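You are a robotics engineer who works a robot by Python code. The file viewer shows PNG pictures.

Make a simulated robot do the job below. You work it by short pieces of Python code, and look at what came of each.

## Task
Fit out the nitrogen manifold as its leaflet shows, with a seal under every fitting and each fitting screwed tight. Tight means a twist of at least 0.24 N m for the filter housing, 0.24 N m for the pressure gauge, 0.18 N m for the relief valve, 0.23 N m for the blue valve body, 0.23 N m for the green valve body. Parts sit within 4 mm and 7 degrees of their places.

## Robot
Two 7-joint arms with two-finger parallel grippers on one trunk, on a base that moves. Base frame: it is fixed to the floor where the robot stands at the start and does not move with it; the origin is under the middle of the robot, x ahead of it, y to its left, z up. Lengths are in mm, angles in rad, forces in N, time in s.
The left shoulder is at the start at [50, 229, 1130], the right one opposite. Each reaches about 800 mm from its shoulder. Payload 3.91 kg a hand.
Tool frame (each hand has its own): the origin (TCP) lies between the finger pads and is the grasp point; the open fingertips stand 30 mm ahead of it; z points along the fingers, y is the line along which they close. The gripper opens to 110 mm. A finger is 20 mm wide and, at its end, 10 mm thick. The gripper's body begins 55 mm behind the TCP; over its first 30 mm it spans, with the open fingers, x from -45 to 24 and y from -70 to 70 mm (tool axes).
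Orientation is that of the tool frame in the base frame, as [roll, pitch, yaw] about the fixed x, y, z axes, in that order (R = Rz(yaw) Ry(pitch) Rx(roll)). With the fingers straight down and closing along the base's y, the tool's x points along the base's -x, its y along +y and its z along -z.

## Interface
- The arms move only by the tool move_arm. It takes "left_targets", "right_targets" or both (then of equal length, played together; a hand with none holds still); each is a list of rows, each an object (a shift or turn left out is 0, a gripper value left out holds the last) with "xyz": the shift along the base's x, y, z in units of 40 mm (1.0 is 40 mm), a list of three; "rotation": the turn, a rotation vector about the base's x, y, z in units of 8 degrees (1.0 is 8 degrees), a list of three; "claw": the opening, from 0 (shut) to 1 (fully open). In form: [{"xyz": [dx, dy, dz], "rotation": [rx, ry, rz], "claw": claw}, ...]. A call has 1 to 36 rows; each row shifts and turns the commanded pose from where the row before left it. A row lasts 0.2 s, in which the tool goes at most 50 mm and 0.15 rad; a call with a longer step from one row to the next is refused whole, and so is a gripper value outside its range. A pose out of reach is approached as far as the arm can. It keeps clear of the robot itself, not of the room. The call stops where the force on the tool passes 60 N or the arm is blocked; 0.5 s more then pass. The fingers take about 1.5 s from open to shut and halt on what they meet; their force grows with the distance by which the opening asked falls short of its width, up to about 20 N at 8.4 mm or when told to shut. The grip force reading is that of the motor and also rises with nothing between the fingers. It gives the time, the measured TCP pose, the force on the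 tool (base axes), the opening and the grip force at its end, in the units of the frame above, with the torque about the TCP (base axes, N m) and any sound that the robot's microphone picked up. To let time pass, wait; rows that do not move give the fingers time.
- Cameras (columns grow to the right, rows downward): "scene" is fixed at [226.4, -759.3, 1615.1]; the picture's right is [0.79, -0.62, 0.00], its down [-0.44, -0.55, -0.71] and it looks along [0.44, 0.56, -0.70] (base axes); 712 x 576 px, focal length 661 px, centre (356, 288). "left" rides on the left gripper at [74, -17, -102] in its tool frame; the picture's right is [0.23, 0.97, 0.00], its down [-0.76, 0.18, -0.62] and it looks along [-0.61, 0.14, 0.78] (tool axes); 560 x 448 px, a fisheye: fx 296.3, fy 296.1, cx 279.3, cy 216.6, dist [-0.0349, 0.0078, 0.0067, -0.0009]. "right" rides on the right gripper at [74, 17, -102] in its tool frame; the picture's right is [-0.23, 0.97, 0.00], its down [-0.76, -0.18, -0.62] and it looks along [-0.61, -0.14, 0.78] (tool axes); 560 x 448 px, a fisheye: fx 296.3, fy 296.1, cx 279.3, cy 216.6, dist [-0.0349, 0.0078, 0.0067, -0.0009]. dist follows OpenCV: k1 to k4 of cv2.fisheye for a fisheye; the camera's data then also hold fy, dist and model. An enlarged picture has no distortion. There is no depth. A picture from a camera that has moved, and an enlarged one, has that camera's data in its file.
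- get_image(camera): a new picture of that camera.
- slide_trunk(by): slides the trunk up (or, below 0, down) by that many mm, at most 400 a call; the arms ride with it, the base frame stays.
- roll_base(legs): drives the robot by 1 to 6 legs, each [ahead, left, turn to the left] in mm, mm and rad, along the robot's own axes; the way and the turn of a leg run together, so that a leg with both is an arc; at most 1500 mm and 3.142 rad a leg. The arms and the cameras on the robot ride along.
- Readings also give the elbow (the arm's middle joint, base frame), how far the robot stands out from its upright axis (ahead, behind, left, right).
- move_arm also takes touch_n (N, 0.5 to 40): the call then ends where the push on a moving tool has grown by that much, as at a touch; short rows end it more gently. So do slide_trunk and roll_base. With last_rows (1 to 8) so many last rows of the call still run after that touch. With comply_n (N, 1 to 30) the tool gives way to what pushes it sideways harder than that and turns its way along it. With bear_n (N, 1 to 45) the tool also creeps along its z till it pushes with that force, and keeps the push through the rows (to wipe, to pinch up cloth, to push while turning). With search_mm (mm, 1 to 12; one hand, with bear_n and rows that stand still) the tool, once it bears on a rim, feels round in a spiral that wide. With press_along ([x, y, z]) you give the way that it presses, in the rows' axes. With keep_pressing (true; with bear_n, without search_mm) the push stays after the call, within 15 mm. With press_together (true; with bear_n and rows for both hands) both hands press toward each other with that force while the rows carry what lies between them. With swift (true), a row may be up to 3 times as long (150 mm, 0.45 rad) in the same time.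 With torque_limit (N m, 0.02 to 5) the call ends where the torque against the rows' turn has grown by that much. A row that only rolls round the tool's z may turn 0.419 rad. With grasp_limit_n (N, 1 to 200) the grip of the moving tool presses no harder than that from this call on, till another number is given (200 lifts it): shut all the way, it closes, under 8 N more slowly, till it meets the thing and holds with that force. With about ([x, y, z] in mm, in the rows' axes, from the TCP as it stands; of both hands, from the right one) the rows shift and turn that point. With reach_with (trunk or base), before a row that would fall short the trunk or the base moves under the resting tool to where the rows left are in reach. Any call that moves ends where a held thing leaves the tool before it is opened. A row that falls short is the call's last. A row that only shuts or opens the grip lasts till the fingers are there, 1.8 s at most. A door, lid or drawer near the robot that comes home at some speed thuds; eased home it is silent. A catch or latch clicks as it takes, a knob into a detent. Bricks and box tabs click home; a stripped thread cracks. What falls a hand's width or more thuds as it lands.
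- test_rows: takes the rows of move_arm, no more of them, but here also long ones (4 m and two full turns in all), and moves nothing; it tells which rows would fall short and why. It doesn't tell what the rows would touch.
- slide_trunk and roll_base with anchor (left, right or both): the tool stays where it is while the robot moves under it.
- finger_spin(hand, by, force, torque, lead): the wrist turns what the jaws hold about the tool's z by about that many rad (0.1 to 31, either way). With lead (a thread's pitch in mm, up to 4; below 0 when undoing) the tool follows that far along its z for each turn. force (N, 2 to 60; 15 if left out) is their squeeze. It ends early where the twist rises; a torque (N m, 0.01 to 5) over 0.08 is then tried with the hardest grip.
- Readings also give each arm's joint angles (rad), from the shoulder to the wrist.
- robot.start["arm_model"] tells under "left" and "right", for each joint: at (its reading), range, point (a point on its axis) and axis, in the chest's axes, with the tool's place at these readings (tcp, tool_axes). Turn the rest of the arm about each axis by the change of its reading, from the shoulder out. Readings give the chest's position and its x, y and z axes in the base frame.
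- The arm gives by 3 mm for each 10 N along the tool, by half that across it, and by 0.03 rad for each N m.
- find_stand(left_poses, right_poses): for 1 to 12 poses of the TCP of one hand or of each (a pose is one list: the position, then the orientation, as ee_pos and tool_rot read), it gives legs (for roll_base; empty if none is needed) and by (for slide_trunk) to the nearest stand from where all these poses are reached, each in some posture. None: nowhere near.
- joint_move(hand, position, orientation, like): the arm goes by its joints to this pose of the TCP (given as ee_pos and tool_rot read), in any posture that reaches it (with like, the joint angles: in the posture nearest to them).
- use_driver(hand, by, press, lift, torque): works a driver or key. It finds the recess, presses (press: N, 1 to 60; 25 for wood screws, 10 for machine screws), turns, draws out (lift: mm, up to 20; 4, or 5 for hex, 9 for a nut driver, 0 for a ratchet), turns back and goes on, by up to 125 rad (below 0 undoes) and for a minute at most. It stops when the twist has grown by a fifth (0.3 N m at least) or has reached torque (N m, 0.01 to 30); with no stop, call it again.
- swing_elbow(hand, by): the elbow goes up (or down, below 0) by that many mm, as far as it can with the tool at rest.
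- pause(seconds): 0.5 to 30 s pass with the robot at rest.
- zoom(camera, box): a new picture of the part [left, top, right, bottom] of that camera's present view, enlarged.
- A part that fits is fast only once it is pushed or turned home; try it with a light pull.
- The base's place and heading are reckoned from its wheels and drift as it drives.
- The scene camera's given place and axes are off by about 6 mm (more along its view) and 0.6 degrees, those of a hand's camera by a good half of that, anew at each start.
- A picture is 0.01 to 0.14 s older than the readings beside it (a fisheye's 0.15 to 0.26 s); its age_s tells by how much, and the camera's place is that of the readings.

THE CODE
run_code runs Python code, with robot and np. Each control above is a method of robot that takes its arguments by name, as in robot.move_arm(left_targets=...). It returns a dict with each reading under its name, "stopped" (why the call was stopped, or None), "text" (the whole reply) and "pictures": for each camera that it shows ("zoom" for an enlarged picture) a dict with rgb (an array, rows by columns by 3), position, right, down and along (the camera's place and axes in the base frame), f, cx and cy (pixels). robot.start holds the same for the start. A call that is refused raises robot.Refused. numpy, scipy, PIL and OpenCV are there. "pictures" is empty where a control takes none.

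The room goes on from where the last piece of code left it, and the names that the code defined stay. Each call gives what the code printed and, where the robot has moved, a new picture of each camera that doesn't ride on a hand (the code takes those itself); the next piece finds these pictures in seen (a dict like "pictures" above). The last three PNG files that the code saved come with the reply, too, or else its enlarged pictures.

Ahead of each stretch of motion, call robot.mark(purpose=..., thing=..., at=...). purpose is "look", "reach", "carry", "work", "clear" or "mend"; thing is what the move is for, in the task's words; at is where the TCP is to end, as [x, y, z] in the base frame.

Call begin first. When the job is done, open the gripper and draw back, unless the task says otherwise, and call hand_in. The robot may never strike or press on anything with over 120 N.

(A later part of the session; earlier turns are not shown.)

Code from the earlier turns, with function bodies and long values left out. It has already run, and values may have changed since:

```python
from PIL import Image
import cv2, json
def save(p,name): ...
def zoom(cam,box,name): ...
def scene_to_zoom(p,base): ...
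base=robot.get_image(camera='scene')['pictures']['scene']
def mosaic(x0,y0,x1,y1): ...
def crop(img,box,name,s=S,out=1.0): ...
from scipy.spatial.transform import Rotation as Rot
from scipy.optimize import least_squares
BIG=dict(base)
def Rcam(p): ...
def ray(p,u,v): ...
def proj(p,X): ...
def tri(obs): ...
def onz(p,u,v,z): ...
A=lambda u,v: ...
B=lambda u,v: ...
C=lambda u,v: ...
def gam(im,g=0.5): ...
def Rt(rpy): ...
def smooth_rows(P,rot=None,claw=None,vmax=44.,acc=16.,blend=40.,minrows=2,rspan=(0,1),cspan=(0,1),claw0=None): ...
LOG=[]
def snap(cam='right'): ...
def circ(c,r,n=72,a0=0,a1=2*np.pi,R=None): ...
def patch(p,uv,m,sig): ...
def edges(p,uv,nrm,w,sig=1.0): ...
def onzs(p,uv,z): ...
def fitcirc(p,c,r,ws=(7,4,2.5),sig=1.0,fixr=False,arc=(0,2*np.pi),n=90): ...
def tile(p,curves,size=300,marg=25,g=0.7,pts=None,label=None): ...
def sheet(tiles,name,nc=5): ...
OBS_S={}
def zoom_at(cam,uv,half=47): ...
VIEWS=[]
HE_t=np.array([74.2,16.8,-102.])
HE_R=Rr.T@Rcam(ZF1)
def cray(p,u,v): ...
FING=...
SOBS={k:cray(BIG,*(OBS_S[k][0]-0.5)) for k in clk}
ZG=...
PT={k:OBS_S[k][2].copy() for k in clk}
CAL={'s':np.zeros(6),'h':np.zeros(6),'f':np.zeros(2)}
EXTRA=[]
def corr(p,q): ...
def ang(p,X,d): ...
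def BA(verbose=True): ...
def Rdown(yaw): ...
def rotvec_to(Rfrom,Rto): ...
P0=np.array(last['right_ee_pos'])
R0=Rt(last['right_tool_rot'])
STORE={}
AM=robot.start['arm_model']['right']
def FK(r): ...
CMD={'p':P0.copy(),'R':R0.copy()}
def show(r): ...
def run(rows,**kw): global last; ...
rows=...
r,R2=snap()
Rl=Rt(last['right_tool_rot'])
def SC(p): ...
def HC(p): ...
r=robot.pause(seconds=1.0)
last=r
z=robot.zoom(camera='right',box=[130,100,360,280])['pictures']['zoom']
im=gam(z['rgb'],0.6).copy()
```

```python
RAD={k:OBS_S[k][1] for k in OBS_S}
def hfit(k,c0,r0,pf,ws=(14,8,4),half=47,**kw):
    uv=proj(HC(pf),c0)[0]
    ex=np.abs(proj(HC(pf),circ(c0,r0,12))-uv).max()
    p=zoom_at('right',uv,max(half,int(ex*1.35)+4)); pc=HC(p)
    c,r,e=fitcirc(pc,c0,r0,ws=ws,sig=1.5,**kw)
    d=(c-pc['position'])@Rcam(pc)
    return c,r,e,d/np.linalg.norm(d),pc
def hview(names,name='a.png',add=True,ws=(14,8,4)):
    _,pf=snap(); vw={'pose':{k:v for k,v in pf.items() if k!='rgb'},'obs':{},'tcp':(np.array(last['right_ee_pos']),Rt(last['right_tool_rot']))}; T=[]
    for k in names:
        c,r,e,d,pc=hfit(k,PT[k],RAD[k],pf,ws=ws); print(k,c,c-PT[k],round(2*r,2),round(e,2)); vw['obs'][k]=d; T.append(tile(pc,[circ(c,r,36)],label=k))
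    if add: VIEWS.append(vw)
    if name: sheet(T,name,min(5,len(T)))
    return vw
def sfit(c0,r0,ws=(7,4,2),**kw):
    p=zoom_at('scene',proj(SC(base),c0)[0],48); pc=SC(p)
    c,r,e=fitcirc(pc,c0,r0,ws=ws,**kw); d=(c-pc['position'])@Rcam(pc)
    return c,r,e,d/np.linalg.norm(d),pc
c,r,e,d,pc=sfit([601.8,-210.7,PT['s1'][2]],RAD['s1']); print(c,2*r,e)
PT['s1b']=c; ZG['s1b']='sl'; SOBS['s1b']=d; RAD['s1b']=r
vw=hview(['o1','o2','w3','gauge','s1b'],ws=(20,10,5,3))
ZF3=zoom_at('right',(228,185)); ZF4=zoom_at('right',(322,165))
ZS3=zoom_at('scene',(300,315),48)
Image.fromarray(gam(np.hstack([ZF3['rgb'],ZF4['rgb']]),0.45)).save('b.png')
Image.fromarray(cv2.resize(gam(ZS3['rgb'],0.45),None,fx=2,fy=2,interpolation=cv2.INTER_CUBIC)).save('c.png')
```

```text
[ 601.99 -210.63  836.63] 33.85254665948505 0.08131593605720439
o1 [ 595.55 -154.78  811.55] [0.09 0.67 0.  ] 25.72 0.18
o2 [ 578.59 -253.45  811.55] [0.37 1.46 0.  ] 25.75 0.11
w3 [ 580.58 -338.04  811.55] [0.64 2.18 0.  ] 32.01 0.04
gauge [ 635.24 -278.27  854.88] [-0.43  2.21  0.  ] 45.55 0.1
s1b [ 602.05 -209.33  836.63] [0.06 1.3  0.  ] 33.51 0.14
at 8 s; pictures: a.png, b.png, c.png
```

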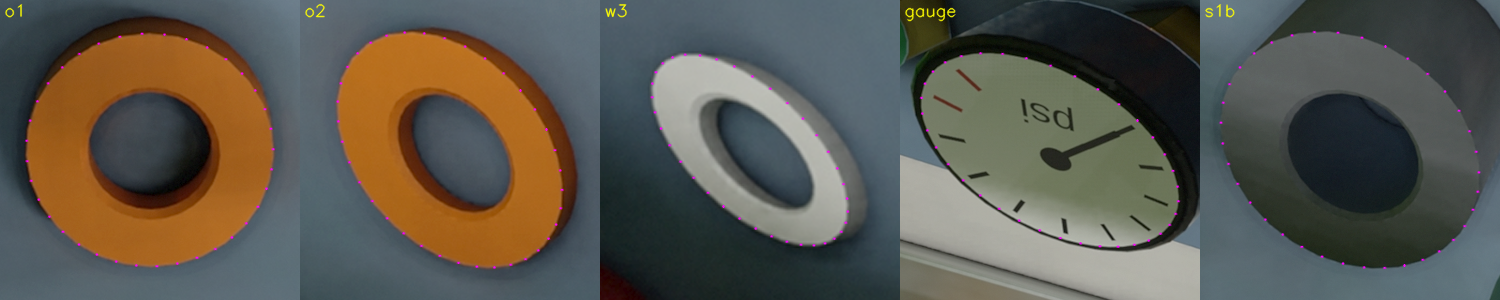

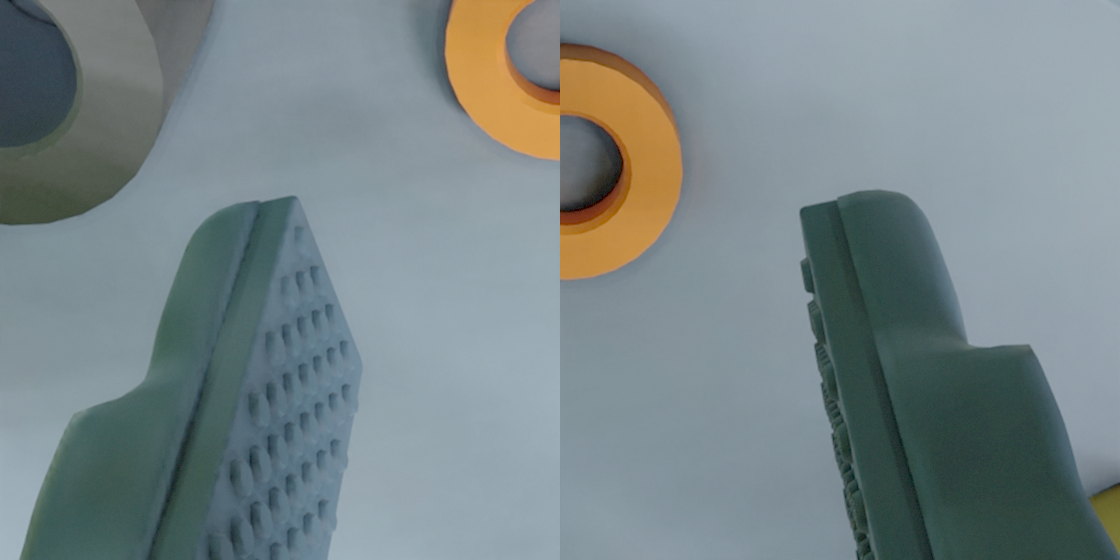

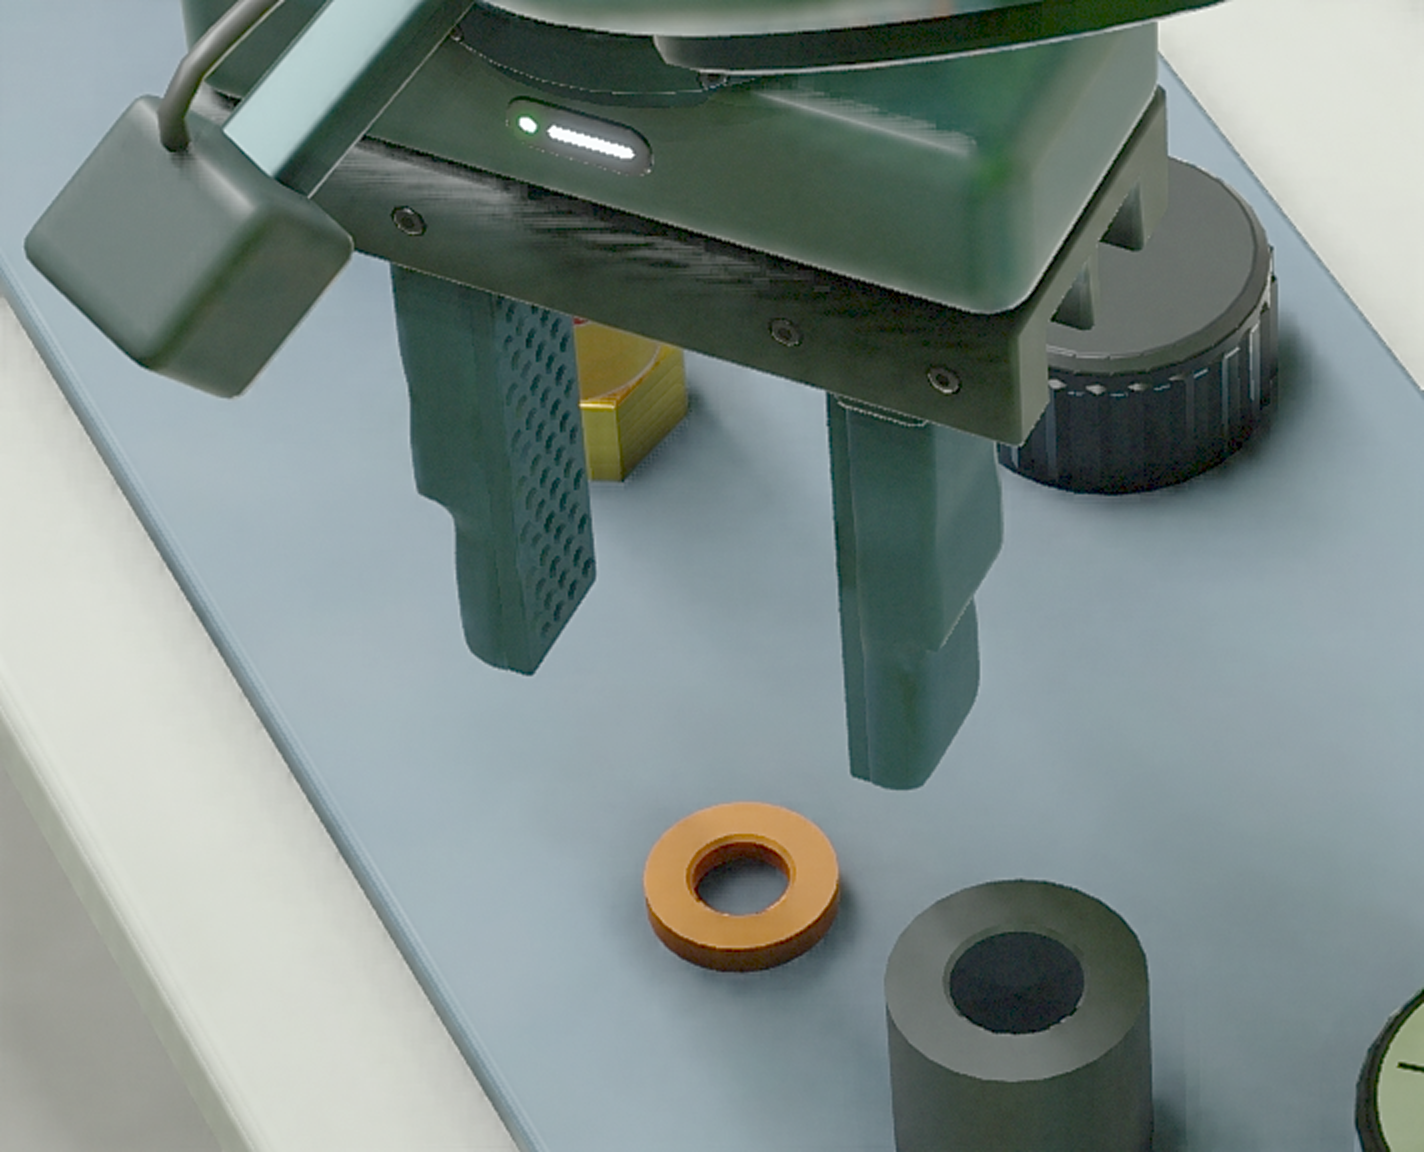

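```python
FING+= [(cray(ZF3,296,196),1,-1,44.2),(cray(ZF3,362,362),-1,-1,44.2),(cray(ZF4,241,208),1,1,44.2)]
SF=[(1,cray(ZS3,531/2-.25,675/2-.25),1,1,44.2),(1,cray(ZS3,596/2-.25,580/2-.25),-1,1,44.2),(1,cray(ZS3,851/2-.25,775/2-.25),1,-1,44.2)]
def tool_from_cam(p):
    R=Rcam(p)@HE_R.T; return np.array(p['position'])-R@HE_t,R
def BA(verbose=True):
    ks=list(PT); zs=sorted(set(ZG[k] for k in ks)); nv=len(VIEWS)
    x0=np.r_[CAL['s'],CAL['h'],CAL['f'],np.concatenate([PT[k][:2] for k in ks]),[np.mean([PT[k][2] for k in ks if ZG[k]==z]) for z in zs],np.concatenate([v.get('d',np.zeros(6)) for v in VIEWS])]
    def un(x):
        i=14+2*len(ks); Z=dict(zip(zs,x[i:i+len(zs)]))
        return x[:6],x[6:12],x[12:14],{k:np.r_[x[14+2*j:16+2*j],Z[ZG[k]]] for j,k in enumerate(ks)},x[i+len(zs):].reshape(nv,6),Z
    def f(x,rep=False):
        s,h,fg,P,dv,Z=un(x); out=[s[:3]/10,s[3:]/12,h[:3]/3,h[3:]/6,fg/np.array([0.7,0.5]),(dv[:,:3]/0.4).ravel(),(dv[:,3:]/1.2).ravel()]
        ps=corr(BIG,s); e={k:ang(ps,P[k],d) for k,d in SOBS.items()}; out+= [v/0.1 for v in e.values()]
        if rep: print('scene',{k:round(float(np.linalg.norm(v)),2) for k,v in e.items()})
        for v,d_ in zip(VIEWS,dv):
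            ph=corr(corr(v['pose'],d_),h); e={k:ang(ph,P[k],d) for k,d in v['obs'].items()}; out+=[q/0.1 for q in e.values()]
            if rep: print('view',d_,{k:round(float(np.linalg.norm(v)),2) for k,v in e.items()})
        pt=corr({'position':HE_t,'right':HE_R[:,0],'down':HE_R[:,1],'along':HE_R[:,2]},h)
        fx=lambda sx,sy,op: np.array([sx*(10+fg[1]),sy*(op/2+fg[0]),30])
        e=[ang(pt,fx(sx,sy,op),d) for d,sx,sy,op in FING]; out+=[q/0.25 for q in e]
        if rep: print('fing',[round(float(np.linalg.norm(v)),2) for v in e])
        e=[]
        for i,d,sx,sy,op in SF:
            t,R=tool_from_cam(corr(VIEWS[i]['pose'],dv[i])); e.append(ang(ps,t+R@fx(sx,sy,op),d))
        out+=[q/0.3 for q in e]
        if rep: print('sfing',[round(float(np.linalg.norm(v)),2) for v in e])
        for fn in EXTRA: out.append(np.atleast_1d(fn(P,Z)))
        return np.concatenate(out)
    s=least_squares(f,x0,loss='soft_l1'); a,h,fg,P,dv,Z=un(s.x); CAL.update(s=a,h=h,f=fg); PT.update(P)
    for v,d_ in zip(VIEWS,dv): v['d']=d_
    cov=np.linalg.inv(s.jac.T@s.jac); sd=np.sqrt(np.diag(cov))
    if verbose:
        f(s.x,True); print(CAL); print({k:round(float(v),2) for k,v in Z.items()},'sd z',sd[14+2*len(ks):14+2*len(ks)+len(zs)],'sd xy',sd[14:16],sd[20:22])
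        for k in ks: print(k,PT[k],end='; ')
        print()
BA()
for v in VIEWS:
    t,R=tool_from_cam(v['pose']); print(t,v['tcp'][0],Rot.from_matrix(R@v['tcp'][1].T).as_rotvec()*1000)
# seal thickness from the scene mosaic
T=[]
for k in ['o1','w3']:
    c,r,e=fitcirc(SC(BIG),PT[k],RAD[k],ws=(3,2)); RAD[k]=r; print(k,c,2*r)
    az=np.arctan2(*(SC(BIG)['position']-c)[1::-1])
    c2,r2,e=fitcirc(SC(BIG),c-[0,0,5],r,ws=(4,2),fixr=True,arc=(az-1.2,az+1.2)); o=SC(BIG)['position']; d=c2-o
    tt=((c-o)[:2]@d[:2])/(d[:2]@d[:2]); print('bottom',o+tt*d)
    c3,r3,e=fitcirc(SC(BIG),c-[0,0,.7],6.3 if k=='o1' else 9.3,ws=(3,2)); print('hole',c3,2*r3)
    T.append(tile(SC(BIG),[circ(c,r,30),circ(c2,r,30),circ(c3,r3,30)],size=500))
sheet(T,'a.png',2)
```

```text
scene {'w1': 0.02, 'w2': 0.01, 'w3': 0.03, 'o1': 0.03, 'o2': 0.03, 'gw': 0.01, 'bw': 0.02, 's1': 0.05, 's2': 0.0, 'gauge': 0.03, 's1b': 0.02}
view [ 0.11 -0.04  0.16 -0.02  0.85 -0.36] {'w1': 0.02, 'w2': 0.01, 'w3': 0.04, 'o1': 0.04, 'o2': 0.07, 'gw': 0.01, 'bw': 0.02, 's1': 0.04, 's2': 0.0, 'gauge': 0.04}
view [-0.05  0.   -0.19  0.09 -0.87  0.5 ] {'o1': 0.05, 'o2': 0.04, 'w3': 0.07, 'gauge': 0.04, 's1b': 0.02}
fing [0.24, 0.06, 0.13, 0.62, 0.09, 0.6, 0.16]
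sfing [0.12, 0.57, 0.09]
{'s': array([ 6.4 , -1.5 , -2.83,  7.09, -3.69, -5.45]), 'h': array([ 1.87, -1.33, -0.87, -0.28, -1.4 , -1.12]), 'f': array([ 1.06, -0.27])}
{'gauge': 855.2, 'seal': 811.78, 'sl': 836.92, 'wheel': 824.97} sd z [0.63 0.68 0.64 0.73] sd xy [1.1  1.05] [0.53 0.43]
w1 [661.19 167.58 811.78]; w2 [718.58 157.38 811.78]; w3 [ 579.98 -340.31  811.78]; o1 [ 595.44 -154.88  811.78]; o2 [ 578.18 -254.69  811.78]; gw [639.26 104.94 824.97]; bw [644.34   8.58 824.97]; s1 [ 648.87 -188.63  836.92]; s2 [ 569.27 -393.12  836.92]; gauge [ 635.84 -280.33  855.2 ]; s1b [ 602.04 -210.18  836.92]; 
[ 570.47 -204.74 1154.3 ] [ 570.7 -205.1 1153.2] [-2.16  0.28  0.38]
[ 595.94 -153.46  880.33] [ 595.1 -153.2  880.6] [-1.54 -0.96  1.43]
o1 [ 595.46 -154.84  811.78] 26.152795264826587
bottom [ 595.54 -154.88  806.98]
hole [ 595.4  -154.9   811.08] 13.062023131331113
w3 [ 579.94 -340.31  811.78] 32.17885561726221
bottom [ 579.91 -340.29  806.88]
hole [ 579.85 -340.37  811.08] 19.089664990204366
at 8 s; pictures: a.png
```

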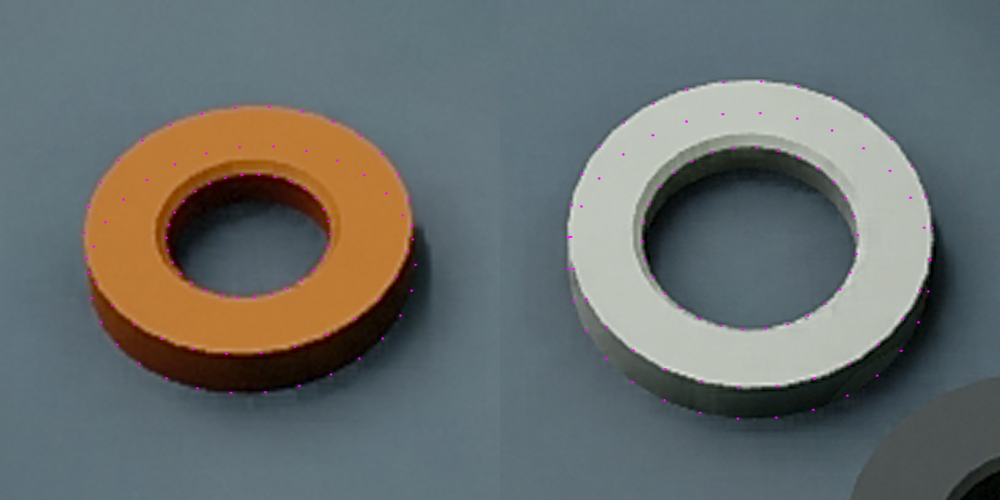

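```python
def V0(p): return corr(corr(p,VIEWS[0]['d']),CAL['h'])
def curves(p,c,els,v,R=None):
    out=[]; R=np.eye(3) if R is None else R
    dv=R.T@(np.array(p['position'])-c); az=np.arctan2(dv[1],dv[0]); g=lambda s: eval(s,{},v) if isinstance(s,str) else s
    for e in els:
        if e[0]=='s':
            r,z0,z1=g(e[1]),g(e[2]),g(e[3]); a=np.arccos(min(r/np.hypot(dv[0],dv[1]),1))
            for sg in ((1,-1) if len(e)<5 else (e[4],)):
                q=np.c_[np.full(14,r*np.cos(az+sg*a)),np.full(14,r*np.sin(az+sg*a)),np.linspace(z0,z1,14)]; out.append(c+q@R.T)
        else:
            r,z=g(e[1]),g(e[2]); h=e[3] if len(e)>3 else 1.25
            a={'f':np.linspace(0,2*np.pi,48,endpoint=False),'n':az+np.linspace(-h,h,24),'b':az+np.pi+np.linspace(-h,h,24)}[e[0]]
            out.append(c+np.c_[r*np.cos(a),r*np.sin(a),np.full(len(a),z)]@R.T)
    return out
def fitmodel(ps,els,v,free,ws=(6,4,2.5),sig=1.0,R=None):
    v=dict(v); elss=els if isinstance(els[0],list) else [els]*len(ps)
    def allc(v):
        c=np.array([v['x'],v['y'],v['z']])
        return [[proj(p,q) for q in curves(p,c,el,v,R)] for p,el in zip(ps,elss)]
    for w in ws:
        E=[]
        for p,cs in zip(ps,allc(v)):
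            for uv in cs:
                tg=np.gradient(uv,axis=0); n=np.c_[tg[:,1],-tg[:,0]]; n/=np.linalg.norm(n,axis=1)[:,None]
                e,g=edges(p,uv,n,w,sig); E.append((e,n,np.minimum(g/6,1)))
        def f(x):
            u=dict(v); u.update(zip(free,x)); cs=[q for c in allc(u) for q in c]
            return np.concatenate([wt*((uv-e)*n).sum(1) for uv,(e,n,wt) in zip(cs,E)])
        s=least_squares(f,[v[k] for k in free],loss='cauchy',f_scale=0.7); v.update(zip(free,[float(t) for t in s.x]))
    v['err']=float(np.median(np.abs(s.fun))); return v
def mt(p,els,v,label,size=300,R=None,g=0.6,marg=20):
    return tile(p,[q[::2] for q in curves(p,np.array([v['x'],v['y'],v['z']]),els,v,R)],label=label,size=size,g=g,marg=marg)
def pv(v): return {k:round(float(x),2) for k,x in v.items()}
STUD=[('n','r-ch','h'),('n','r','h-ch'),('n','r',0),('s','r',1,'h-ch-1')]
SB=SC(BIG); T=[]
# top-centre clicks in the 3.3x tiles
tops={'S1':(C(376,135),(202,148)),'S2':(C(546,312),(598-396,148)),'S3':(C(733,510),(1001-792,148)),'S4':(C(941,730),(1412-1188,150)),'S5':(C(1179,980),(228,612-462)),'O1':(C(742,875),(603-396,610-462)),'O2':(C(968,1135),(1003-792,604-462))}
TOPUV={k:(c[1]-60+t[0]/3.3,c[2]-70+t[1]/3.3) for k,(c,t) in tops.items()}
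for k in ['S2','S3','S4','S5','O1','O2']:
    X=onz(SB,*TOPUV[k],875 if k[0]=='S' else 850); T.append(tile(V0(STORE[k]),[circ(X,6,12)],label=k,size=400,marg=70,g=0.8))
sheet(T,'a.png',3)
```

```text
at 8 s; pictures: a.png
```

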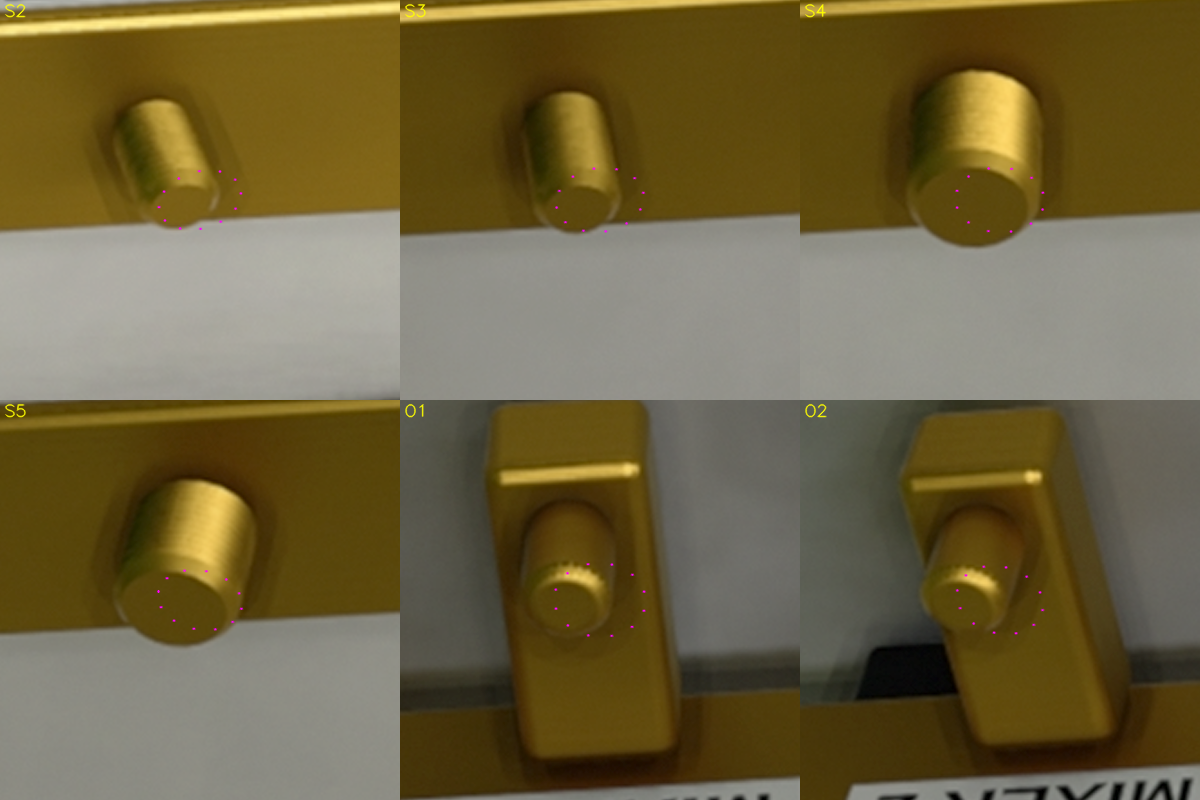

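```python
M={}; T=[]
for k,zt in [('S2',879),('S3',879),('S4',879),('S5',879),('O1',856),('O2',857)]:
    X=onz(SB,*TOPUV[k],zt); h=17 if k[0]=='S' else 16
    v=dict(x=X[0],y=X[1],z=zt-h,h=h,r=9 if k in('S1','S4','S5') else 6,ch=2)
    els=STUD if k[0]=='S' else [('f','r-ch','h'),('n','r',0),('s','r',1,'h-ch-1')]
    ps=[SB,V0(STORE[k])]
    v=fitmodel(ps,els,v,['x','y','z'],ws=(6,4)); v=fitmodel(ps,els,v,['x','y','z','h','r','ch'],ws=(4,3,2)); M[k]=v; print(k,pv(v))
    T+=[mt(p,els,v,k) for p in ps]
X=onz(SB,*TOPUV['S1'],M['S4']['z']+M['S4']['h']); v=dict(M['S4']); v.update(x=X[0],y=X[1]); v=fitmodel([SB],STUD,v,['x','y']); M['S1']=v; print(pv(v)); T.append(mt(SB,STUD,v,'S1'))
sheet(T,'a.png',4)
Sxy=np.array([[M['S%d'%i]['x'],M['S%d'%i]['y']] for i in range(1,6)]); print(np.diff(Sxy,axis=0),np.linalg.norm(np.diff(Sxy,axis=0),axis=1))
```

```text
S2 {'x': 867.49, 'y': -91.25, 'z': 861.52, 'h': 17.38, 'r': 5.76, 'ch': 1.66, 'err': 0.35}
S3 {'x': 851.9, 'y': -190.13, 'z': 861.2, 'h': 17.22, 'r': 5.62, 'ch': 1.65, 'err': 0.52}
S4 {'x': 835.84, 'y': -289.64, 'z': 861.79, 'h': 17.27, 'r': 8.97, 'ch': 1.7, 'err': 0.26}
S5 {'x': 820.17, 'y': -388.82, 'z': 861.72, 'h': 17.18, 'r': 8.95, 'ch': 1.7, 'err': 0.37}
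O1 {'x': 774.37, 'y': -279.87, 'z': 839.17, 'h': 16.26, 'r': 6.05, 'ch': 1.78, 'err': 0.39}
O2 {'x': 758.61, 'y': -379.07, 'z': 839.24, 'h': 16.32, 'r': 6.06, 'ch': 1.69, 'err': 0.41}
{'x': 883.25, 'y': 7.99, 'z': 861.79, 'h': 17.27, 'r': 8.97, 'ch': 1.7, 'err': 0.26}
[[-15.76 -99.25]
 [-15.59 -98.87]
 [-16.06 -99.52]
 [-15.67 -99.18]] [100.49 100.1  100.8  100.41]
at 8 s; pictures: a.png
```

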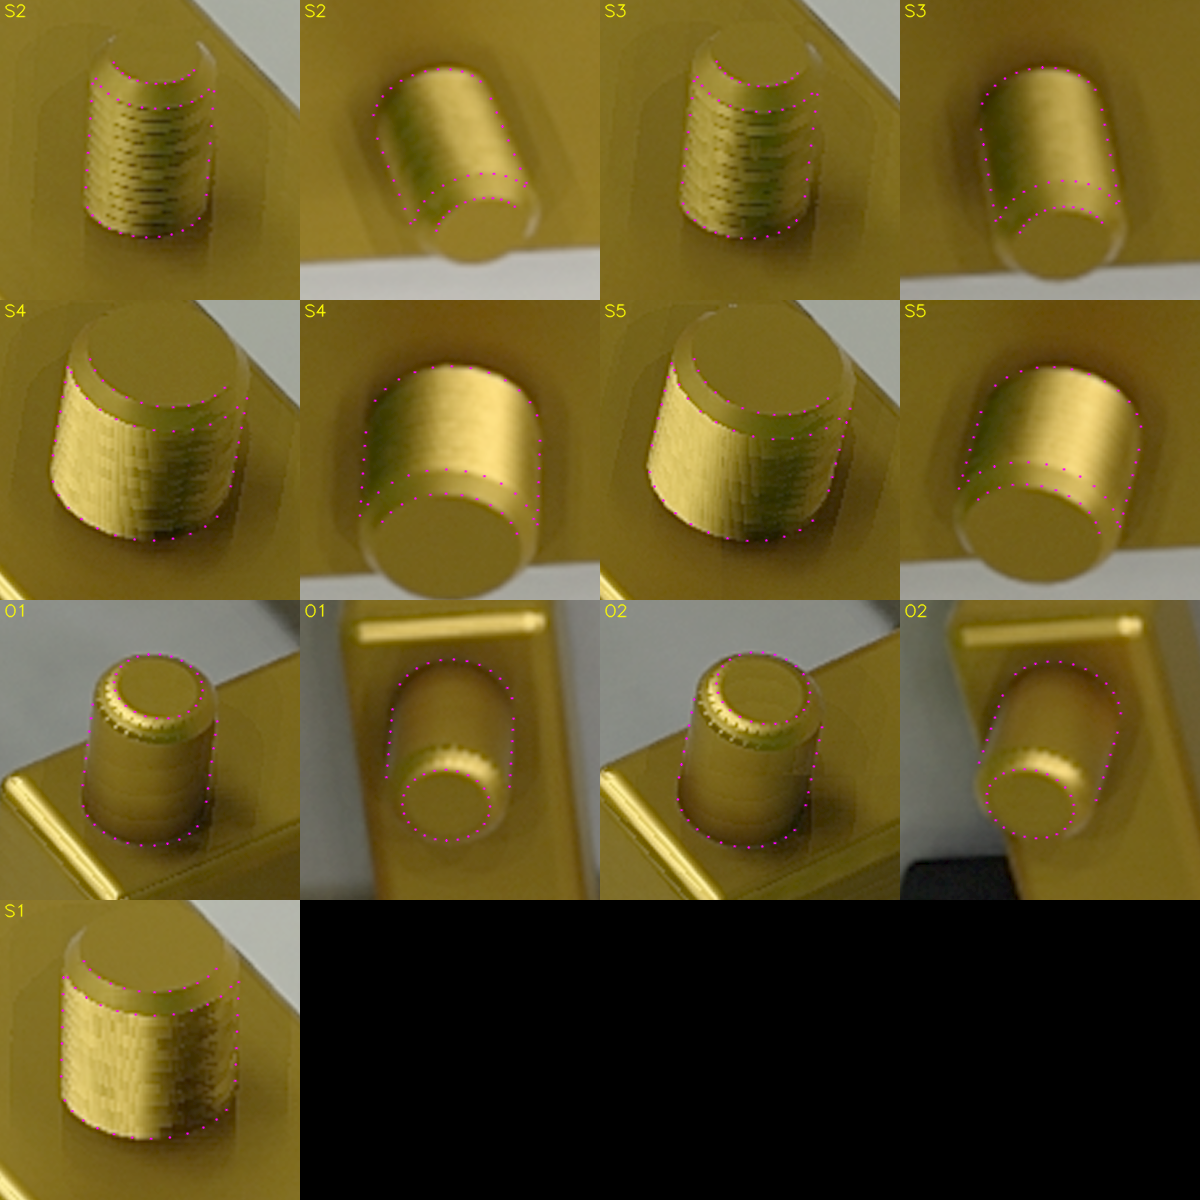

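```python
def TC(p):
    q=dict(p); q.update(position=HE_t,right=HE_R[:,0],down=HE_R[:,1],along=HE_R[:,2]); return corr(q,CAL['h'])
for uv in [(241,208),(350,200),(410,347),(469,346),(500,425),(520,495),(310,360)]:
    o,d=ray(TC(ZF4),*uv); print(o+d*(9.7-o[0])/d[0])
def now():
    """best estimate of the tool pose: mean of the reading and the hand camera's pose"""
    _,pf=snap(); t,R=tool_from_cam(pf); R2=Rt(last['right_tool_rot'])
    return (t+np.array(last['right_ee_pos']))/2, Rot.from_matrix([R,R2]).mean().as_matrix()
p,R=now(); print(p)
tgt=np.r_[PT['o1'][:2],841.5]
rows,X=smooth_rows([p,[tgt[0],tgt[1],865],tgt],rot=rotvec_to(R,Rdown(30)),claw=34/110,acc=8,blend=8)
r=run(rows)
print(now()[0]-tgt)
```

```text
[ 9.7  23.05 30.46]
[ 9.7  32.17 27.67]
[ 9.7  32.69  2.68]
[ 9.7  36.68  1.27]
[ 9.7  36.55 -9.19]
[  9.7   36.01 -17.18]
[ 9.7  25.45  3.6 ]
[ 595.52 -153.33  880.46]
t 9.5 pos [595.7, -154.7, 842.8] cmd [ 595.37 -157.    843.04] yaw/tilt [30.06 -0.17  0.15] F [-0.3, 0.6, -0.3] T [-0.02, -0.02, -0.01] open 34.2 grip 0.0 j [-0.958, 2.22, 0.435, 2.335, -1.738, 0.874, -2.405] chest [289.3, 103.8, 1128.2]  
   > right joints allow a turn about the tool's z of: [5.411, -0.524]
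[-0.35 -0.39  1.61]
at 10 s; pictures: scene
```

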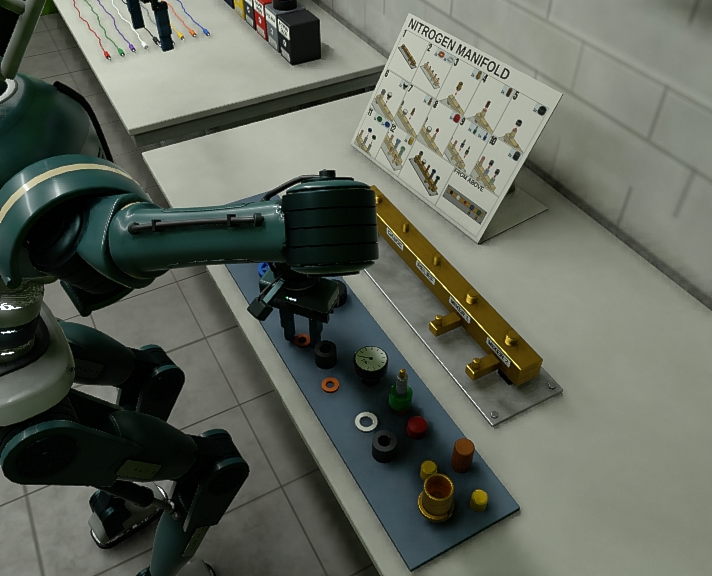

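```python
vw=hview(['o1','o2','s1b'],ws=(10,5,3))
BA(False); print(CAL,PT['o1'],[v['d'] for v in VIEWS])
t,R=tool_from_cam(corr(vw['pose'],vw['d'])); print('tool',t,'seal in tool',R.T@(PT['o1']-t))
d=PT['o1']-t
rows=[{'xyz':[d[0]/40/2,d[1]/40/2,-2/40]}]*2+[{'xyz':[0,0,-0.7/40]}]*8
r=run(rows,touch_n=2.0); print(now()[0])
```

```text
o1 [ 594.18 -154.55  811.78] [-1.25  0.33  0.  ] 25.85 0.3
o2 [ 576.62 -252.97  811.78] [-1.56  1.72  0.  ] 25.63 0.18
s1b [ 600.56 -210.13  836.92] [-1.47  0.06  0.  ] 34.27 0.58
{'s': array([ 6.61, -1.65, -4.4 ,  6.52, -4.06, -4.52]), 'h': array([ 1.92, -1.03, -1.05,  1.49, -1.67, -1.44]), 'f': array([ 1.11, -0.26])} [ 595.07 -154.65  811.04] [array([ 0.18, -0.03,  0.14, -0.09,  0.74,  0.18]), array([ 0.07, -0.53,  0.05,  0.18, -0.09,  1.73]), array([-0.19,  0.4 , -0.27,  0.09, -0.62, -2.38])]
tool [ 594.69 -156.06  843.87] seal in tool [-0.9   1.02 32.83]
t 11.1 pos [594.7, -154.5, 837.9] cmd [ 595.75 -155.59  833.44] yaw/tilt [30.06 -0.17  0.15] F [1.3, -0.8, 0.5] T [-0.02, 0.0, -0.02] open 34.2 grip 0.1 j [-0.976, 2.231, 0.438, 2.332, -1.754, 0.866, -2.388] chest [289.2, 103.9, 1128.2] STOP stopped in row 5 (right hand): the force on the tool changed by as much as was asked; the commanded pose now lies on the row's line, as far along as the tool got
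   > right joints allow a turn about the tool's z of: [5.411, -0.698]
   > stopped in row 5 (right hand): the force on the tool changed by as much as was asked; the commanded pose now lies on the row's line, as far along as the tool got
[ 594.75 -154.33  837.63]
at 11 s; pictures: scene, a.png
```

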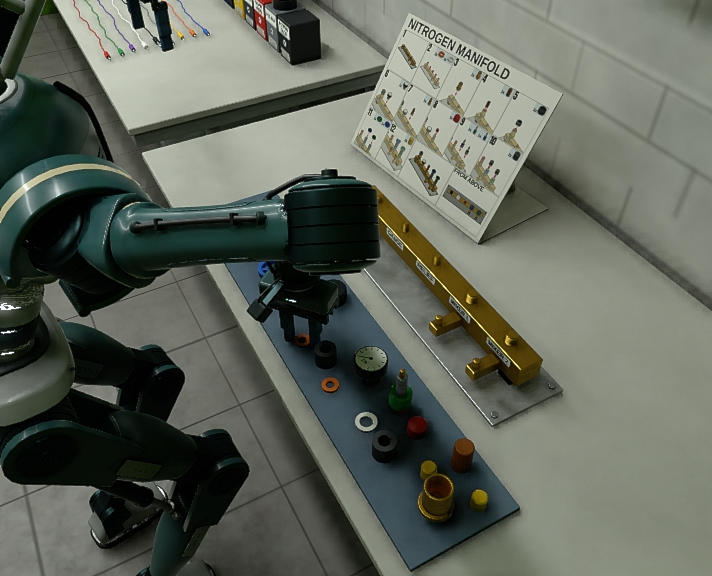

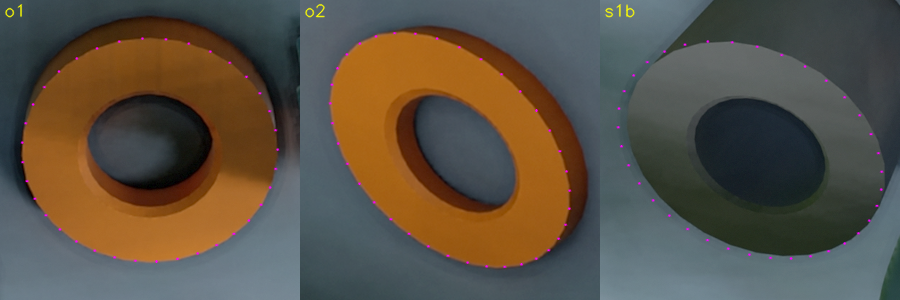

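```python
VIEWS.pop()
EXTRA.append(lambda P,Z:(Z['seal']-812.7)/0.3)
BA(); SB=SC(BIG); ZM=PT['o1'][2]-5; print('mat',ZM)
for k in ['S2','S3','S4','S5','O1','O2']:
    els=STUD if k[0]=='S' else [('f','r-ch','h'),('n','r',0),('s','r',1,'h-ch-1')]
    M[k].update(h=17.2 if k[0]=='S' else 16.2,ch=1.7,r=9 if k in('S4','S5') else 5.95)
    M[k]=fitmodel([SB,V0(STORE[k])],els,M[k],['x','y','z'],ws=(5,3,2)); print(k,pv(M[k]))
# profile tool: resample the scene mosaic on the vertical plane through a part's axis
def profile(p,c,w=35,z0=-15,z1=110,k=5):
    dv=np.array(p['position'])-c; dv[2]=0; dv/=np.linalg.norm(dv); lat=np.array([-dv[1],dv[0],0])
    a,z=np.meshgrid(np.arange(-w,w,1/k),np.arange(z1,z0,-1/k))
    uv=proj(p,(c+a[...,None]*lat+z[...,None]*np.array([0,0,1.])).reshape(-1,3)).reshape(a.shape+(2,)).astype(np.float32)-0.5
    im=gam(cv2.remap(p['rgb'],uv[...,0],uv[...,1],cv2.INTER_CUBIC),0.55).copy()
    for zz in range(int(np.ceil(z0/10))*10,z1,10):
        y=int((z1-zz)*k); cv2.line(im,(0,y),(14,y),(255,255,0),1); cv2.putText(im,str(zz),(16,y+4),0,0.4,(255,255,0),1); cv2.line(im,(w*k-3,y),(w*k+3,y),(255,0,255),1)
    for aa in range(-30,31,10): cv2.line(im,((aa+w)*k,0),((aa+w)*k,10),(255,255,0),1)
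    return im
T=[]
for k,o,zt in [('bv',A(501,144),897),('gv',B(558,212),897),('rel',A(576,558),874),('hous',B(774,912),870),('el',B(927,667),855),('red',B(646,525),829),('y1',B(714,788),829),('y2',B(1019,968),829),('cap',A(860,650),833)]:
    X=onz(SB,o[1],o[2],zt); T.append(tile(V0(STORE[k]),[circ(X,3,12)],label=k,size=400,marg=200,g=0.7)); print(k,X)
sheet(T,'a.png',3)
```

```text
scene {'w1': 0.02, 'w2': 0.01, 'w3': 0.03, 'o1': 0.03, 'o2': 0.04, 'gw': 0.01, 'bw': 0.02, 's1': 0.04, 's2': 0.01, 'gauge': 0.03, 's1b': 0.02}
view [ 0.08 -0.06  0.18 -0.01  0.85 -0.36] {'w1': 0.02, 'w2': 0.01, 'w3': 0.03, 'o1': 0.04, 'o2': 0.07, 'gw': 0.0, 'bw': 0.02, 's1': 0.04, 's2': 0.01, 'gauge': 0.04}
view [-0.03  0.16 -0.67 -0.06 -0.95  0.47] {'o1': 0.05, 'o2': 0.04, 'w3': 0.07, 'gauge': 0.04, 's1b': 0.02}
fing [0.25, 0.08, 0.11, 0.63, 0.07, 0.58, 0.17]
sfing [0.13, 0.51, 0.03]
{'s': array([ 6.34, -1.74, -1.38,  7.08, -3.92, -5.33]), 'h': array([ 1.85, -1.28, -0.83, -0.01, -1.41, -1.17]), 'f': array([ 1.05, -0.29])}
{'gauge': 855.89, 'seal': 812.58, 'sl': 837.65, 'wheel': 825.72} sd z [0.36 0.32 0.33 0.47] sd xy [1.12 0.93] [0.58 0.43]
w1 [660.78 166.85 812.58]; w2 [718.05 156.66 812.58]; w3 [ 579.75 -340.06  812.58]; o1 [ 595.17 -154.98  812.58]; o2 [ 577.95 -254.6   812.58]; gw [638.91 104.35 825.72]; bw [643.98   8.17 825.72]; s1 [ 648.51 -188.66  837.65]; s2 [ 569.08 -392.76  837.65]; gauge [ 635.52 -280.19  855.89]; s1b [ 601.77 -210.18  837.65]; 
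mat 807.5800215481773
S2 {'x': 866.71, 'y': -91.47, 'z': 862.45, 'h': 17.2, 'r': 5.95, 'ch': 1.7, 'err': 0.42}
S3 {'x': 851.09, 'y': -190.41, 'z': 862.36, 'h': 17.2, 'r': 5.95, 'ch': 1.7, 'err': 0.44}
S4 {'x': 835.11, 'y': -289.48, 'z': 862.51, 'h': 17.2, 'r': 9.0, 'ch': 1.7, 'err': 0.31}
S5 {'x': 819.44, 'y': -388.47, 'z': 862.44, 'h': 17.2, 'r': 9.0, 'ch': 1.7, 'err': 0.42}
O1 {'x': 773.76, 'y': -279.72, 'z': 839.82, 'h': 16.2, 'r': 5.95, 'ch': 1.7, 'err': 0.46}
O2 {'x': 758.02, 'y': -378.71, 'z': 839.95, 'h': 16.2, 'r': 5.95, 'ch': 1.7, 'err': 0.52}
bv [698.95  79.07 897.  ]
gv [ 635.39 -349.84  897.  ]
rel [628.82 -64.38 874.  ]
hous [ 566.14 -500.53  870.  ]
el [ 640.07 -472.46  855.  ]
red [ 628.83 -394.45  829.  ]
y1 [ 594.6  -455.72  829.  ]
y2 [ 617.14 -528.09  829.  ]
cap [ 693.13 -106.84  833.  ]
at 11 s; pictures: a.png
```

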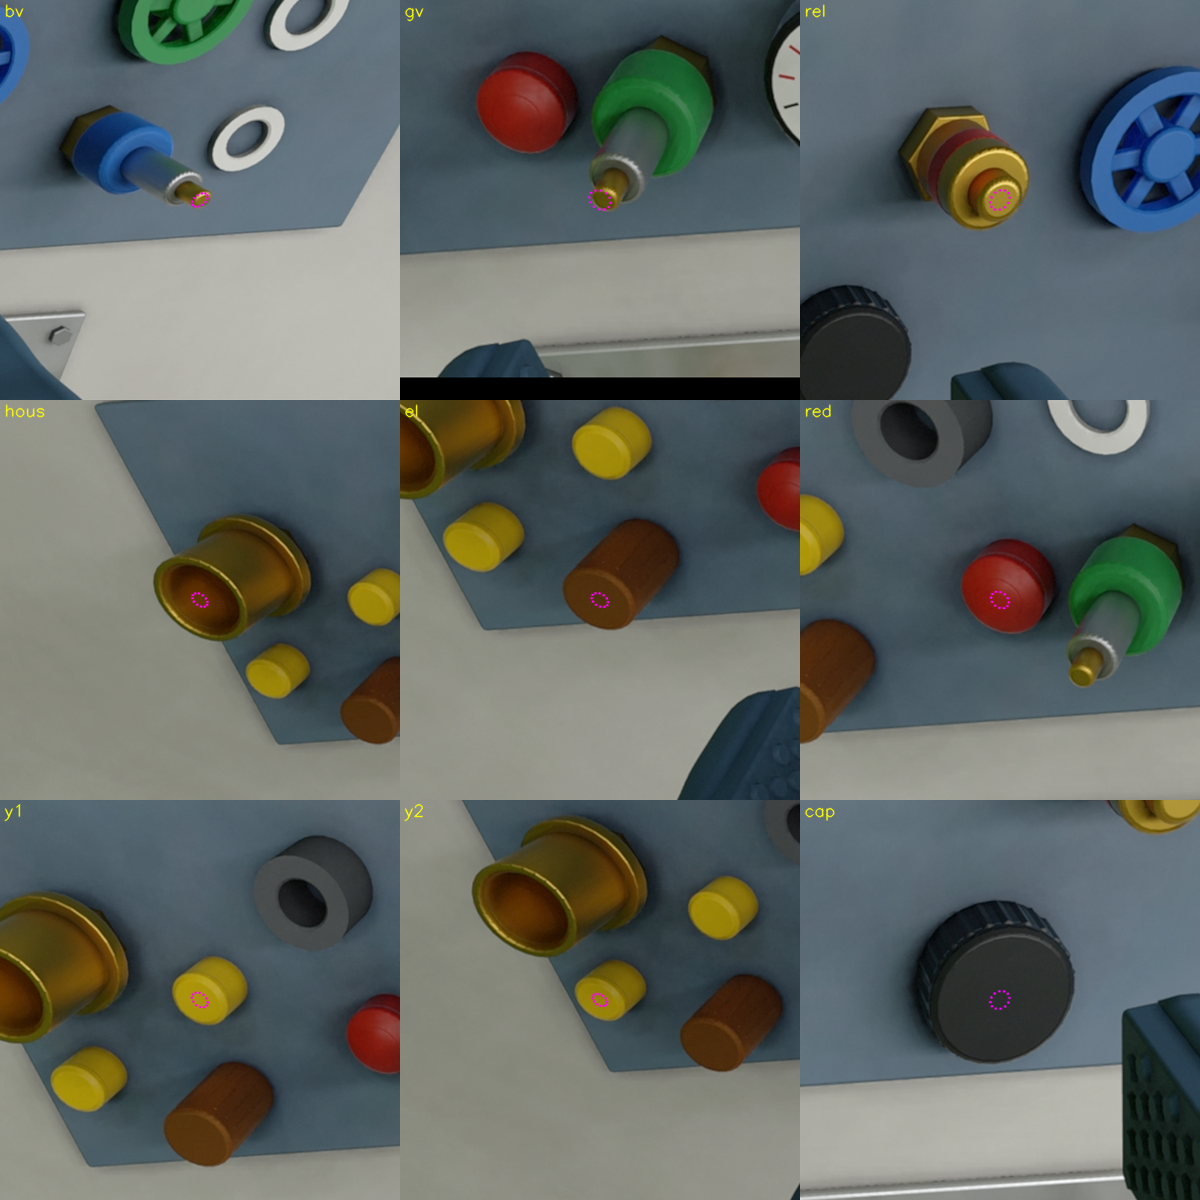

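```python
T=[]
VALVE=[('s','r',15,'hb-3'),('n','r','hh'),('s','rs','hb+8','hs-3'),('n','rs','hb'),('s','rp','hs+3','h-2'),('b','rp','h-1.0',0.9)]
SPEC={
'bv':(A(501,144),895,VALVE,dict(r=16,hh=13,hb=41,rs=7.5,hs=76,rp=4)),
'gv':(B(558,212),894,VALVE,dict(r=16,hh=13,hb=41,rs=7.5,hs=76,rp=4)),
'rel':(A(576,558),873,[('s','r',20,50),('n','r','h1'),('n','r','h2'),('s','rp','hb+3','h-3'),('n','rp','hb')],dict(r=12.5,h1=28,h2=40,hb=54,rp=6.5)),
'hous':(B(774,912),871,[('s','r',35,'h-2'),('b','r-0.3','h-0.4'),('n','r','hf'),('n','rf','hg'),('n','ri','h-0.5')],dict(r=18.3,hf=26,rf=22.5,hg=18,ri=15)),
'el':(B(927,667),856,[('s','r',3,'h-3'),('n','r-0.5',0.5),('b','r-0.7','h-0.7')],dict(r=13.2)),
'red':(B(646,525),831,[('s','r',2,12),('n','r-0.2',0.2),('f','rt','h')],dict(r=13.5,rt=8)),
'y1':(B(714,788),829,[('s','r',2,14),('n','r-0.2',0.2),('f','rt','h')],dict(r=10.7,rt=8.3)),
'y2':(B(1019,968),829,[('s','r',2,14),('n','r-0.2',0.2),('f','rt','h')],dict(r=10.7,rt=8.3)),
'cap':(A(860,650),834,[('s','r',2,14),('n','r-0.2',0.2),('f','rt','h')],dict(r=22.5,rt=20))}
for k,(o,zt,els,v) in SPEC.items():
    X=onz(SB,o[1],o[2],zt); v=dict(v); fr=list(v); v.update(x=X[0],y=X[1],z=ZM,h=zt-ZM)
    ps=[SB,V0(STORE[k])]
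    v=fitmodel(ps,els,v,['x','y'],ws=(7,5)); v=fitmodel(ps,els,v,['x','y','h']+fr,ws=(7,5,3,2)); M[k]=v; print(k,pv(v))
    T+=[mt(p,els,v,k,size=330) for p in ps]
sheet(T,'a.png',6)
```

```text
bv {'r': 16.29, 'hh': 15.13, 'hb': 40.37, 'rs': 7.9, 'hs': -414209325.64, 'rp': 3.2, 'x': 699.88, 'y': 80.81, 'z': 807.58, 'h': 89.2, 'err': 0.08}
gv {'r': 16.5, 'hh': 14.82, 'hb': 40.09, 'rs': 7.97, 'hs': -5723.93, 'rp': 3.33, 'x': 636.06, 'y': -349.01, 'z': 807.58, 'h': 88.75, 'err': 0.17}
rel {'r': 13.03, 'h1': 30.17, 'h2': 41.98, 'hb': 55.09, 'rp': 7.0, 'x': 628.97, 'y': -64.26, 'z': 807.58, 'h': 1467.15, 'err': 0.3}
hous {'r': 18.35, 'hf': 21.7, 'rf': 22.89, 'hg': 21.82, 'ri': 15.81, 'x': 566.47, 'y': -500.33, 'z': 807.58, 'h': 63.13, 'err': 0.49}
el {'r': 13.66, 'x': 639.98, 'y': -472.97, 'z': 807.58, 'h': 47.95, 'err': 0.35}
red {'r': 14.08, 'rt': 9.13, 'x': 628.89, 'y': -394.96, 'z': 807.58, 'h': 24.68, 'err': 0.56}
y1 {'r': 10.47, 'rt': 8.98, 'x': 594.71, 'y': -456.17, 'z': 807.58, 'h': 22.76, 'err': 0.42}
y2 {'r': 10.59, 'rt': 9.04, 'x': 617.14, 'y': -528.77, 'z': 807.58, 'h': 22.72, 'err': 0.44}
cap {'r': 23.73, 'rt': 21.29, 'x': 693.42, 'y': -105.67, 'z': 807.58, 'h': 25.32, 'err': 0.48}
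at 11 s; pictures: a.png
```

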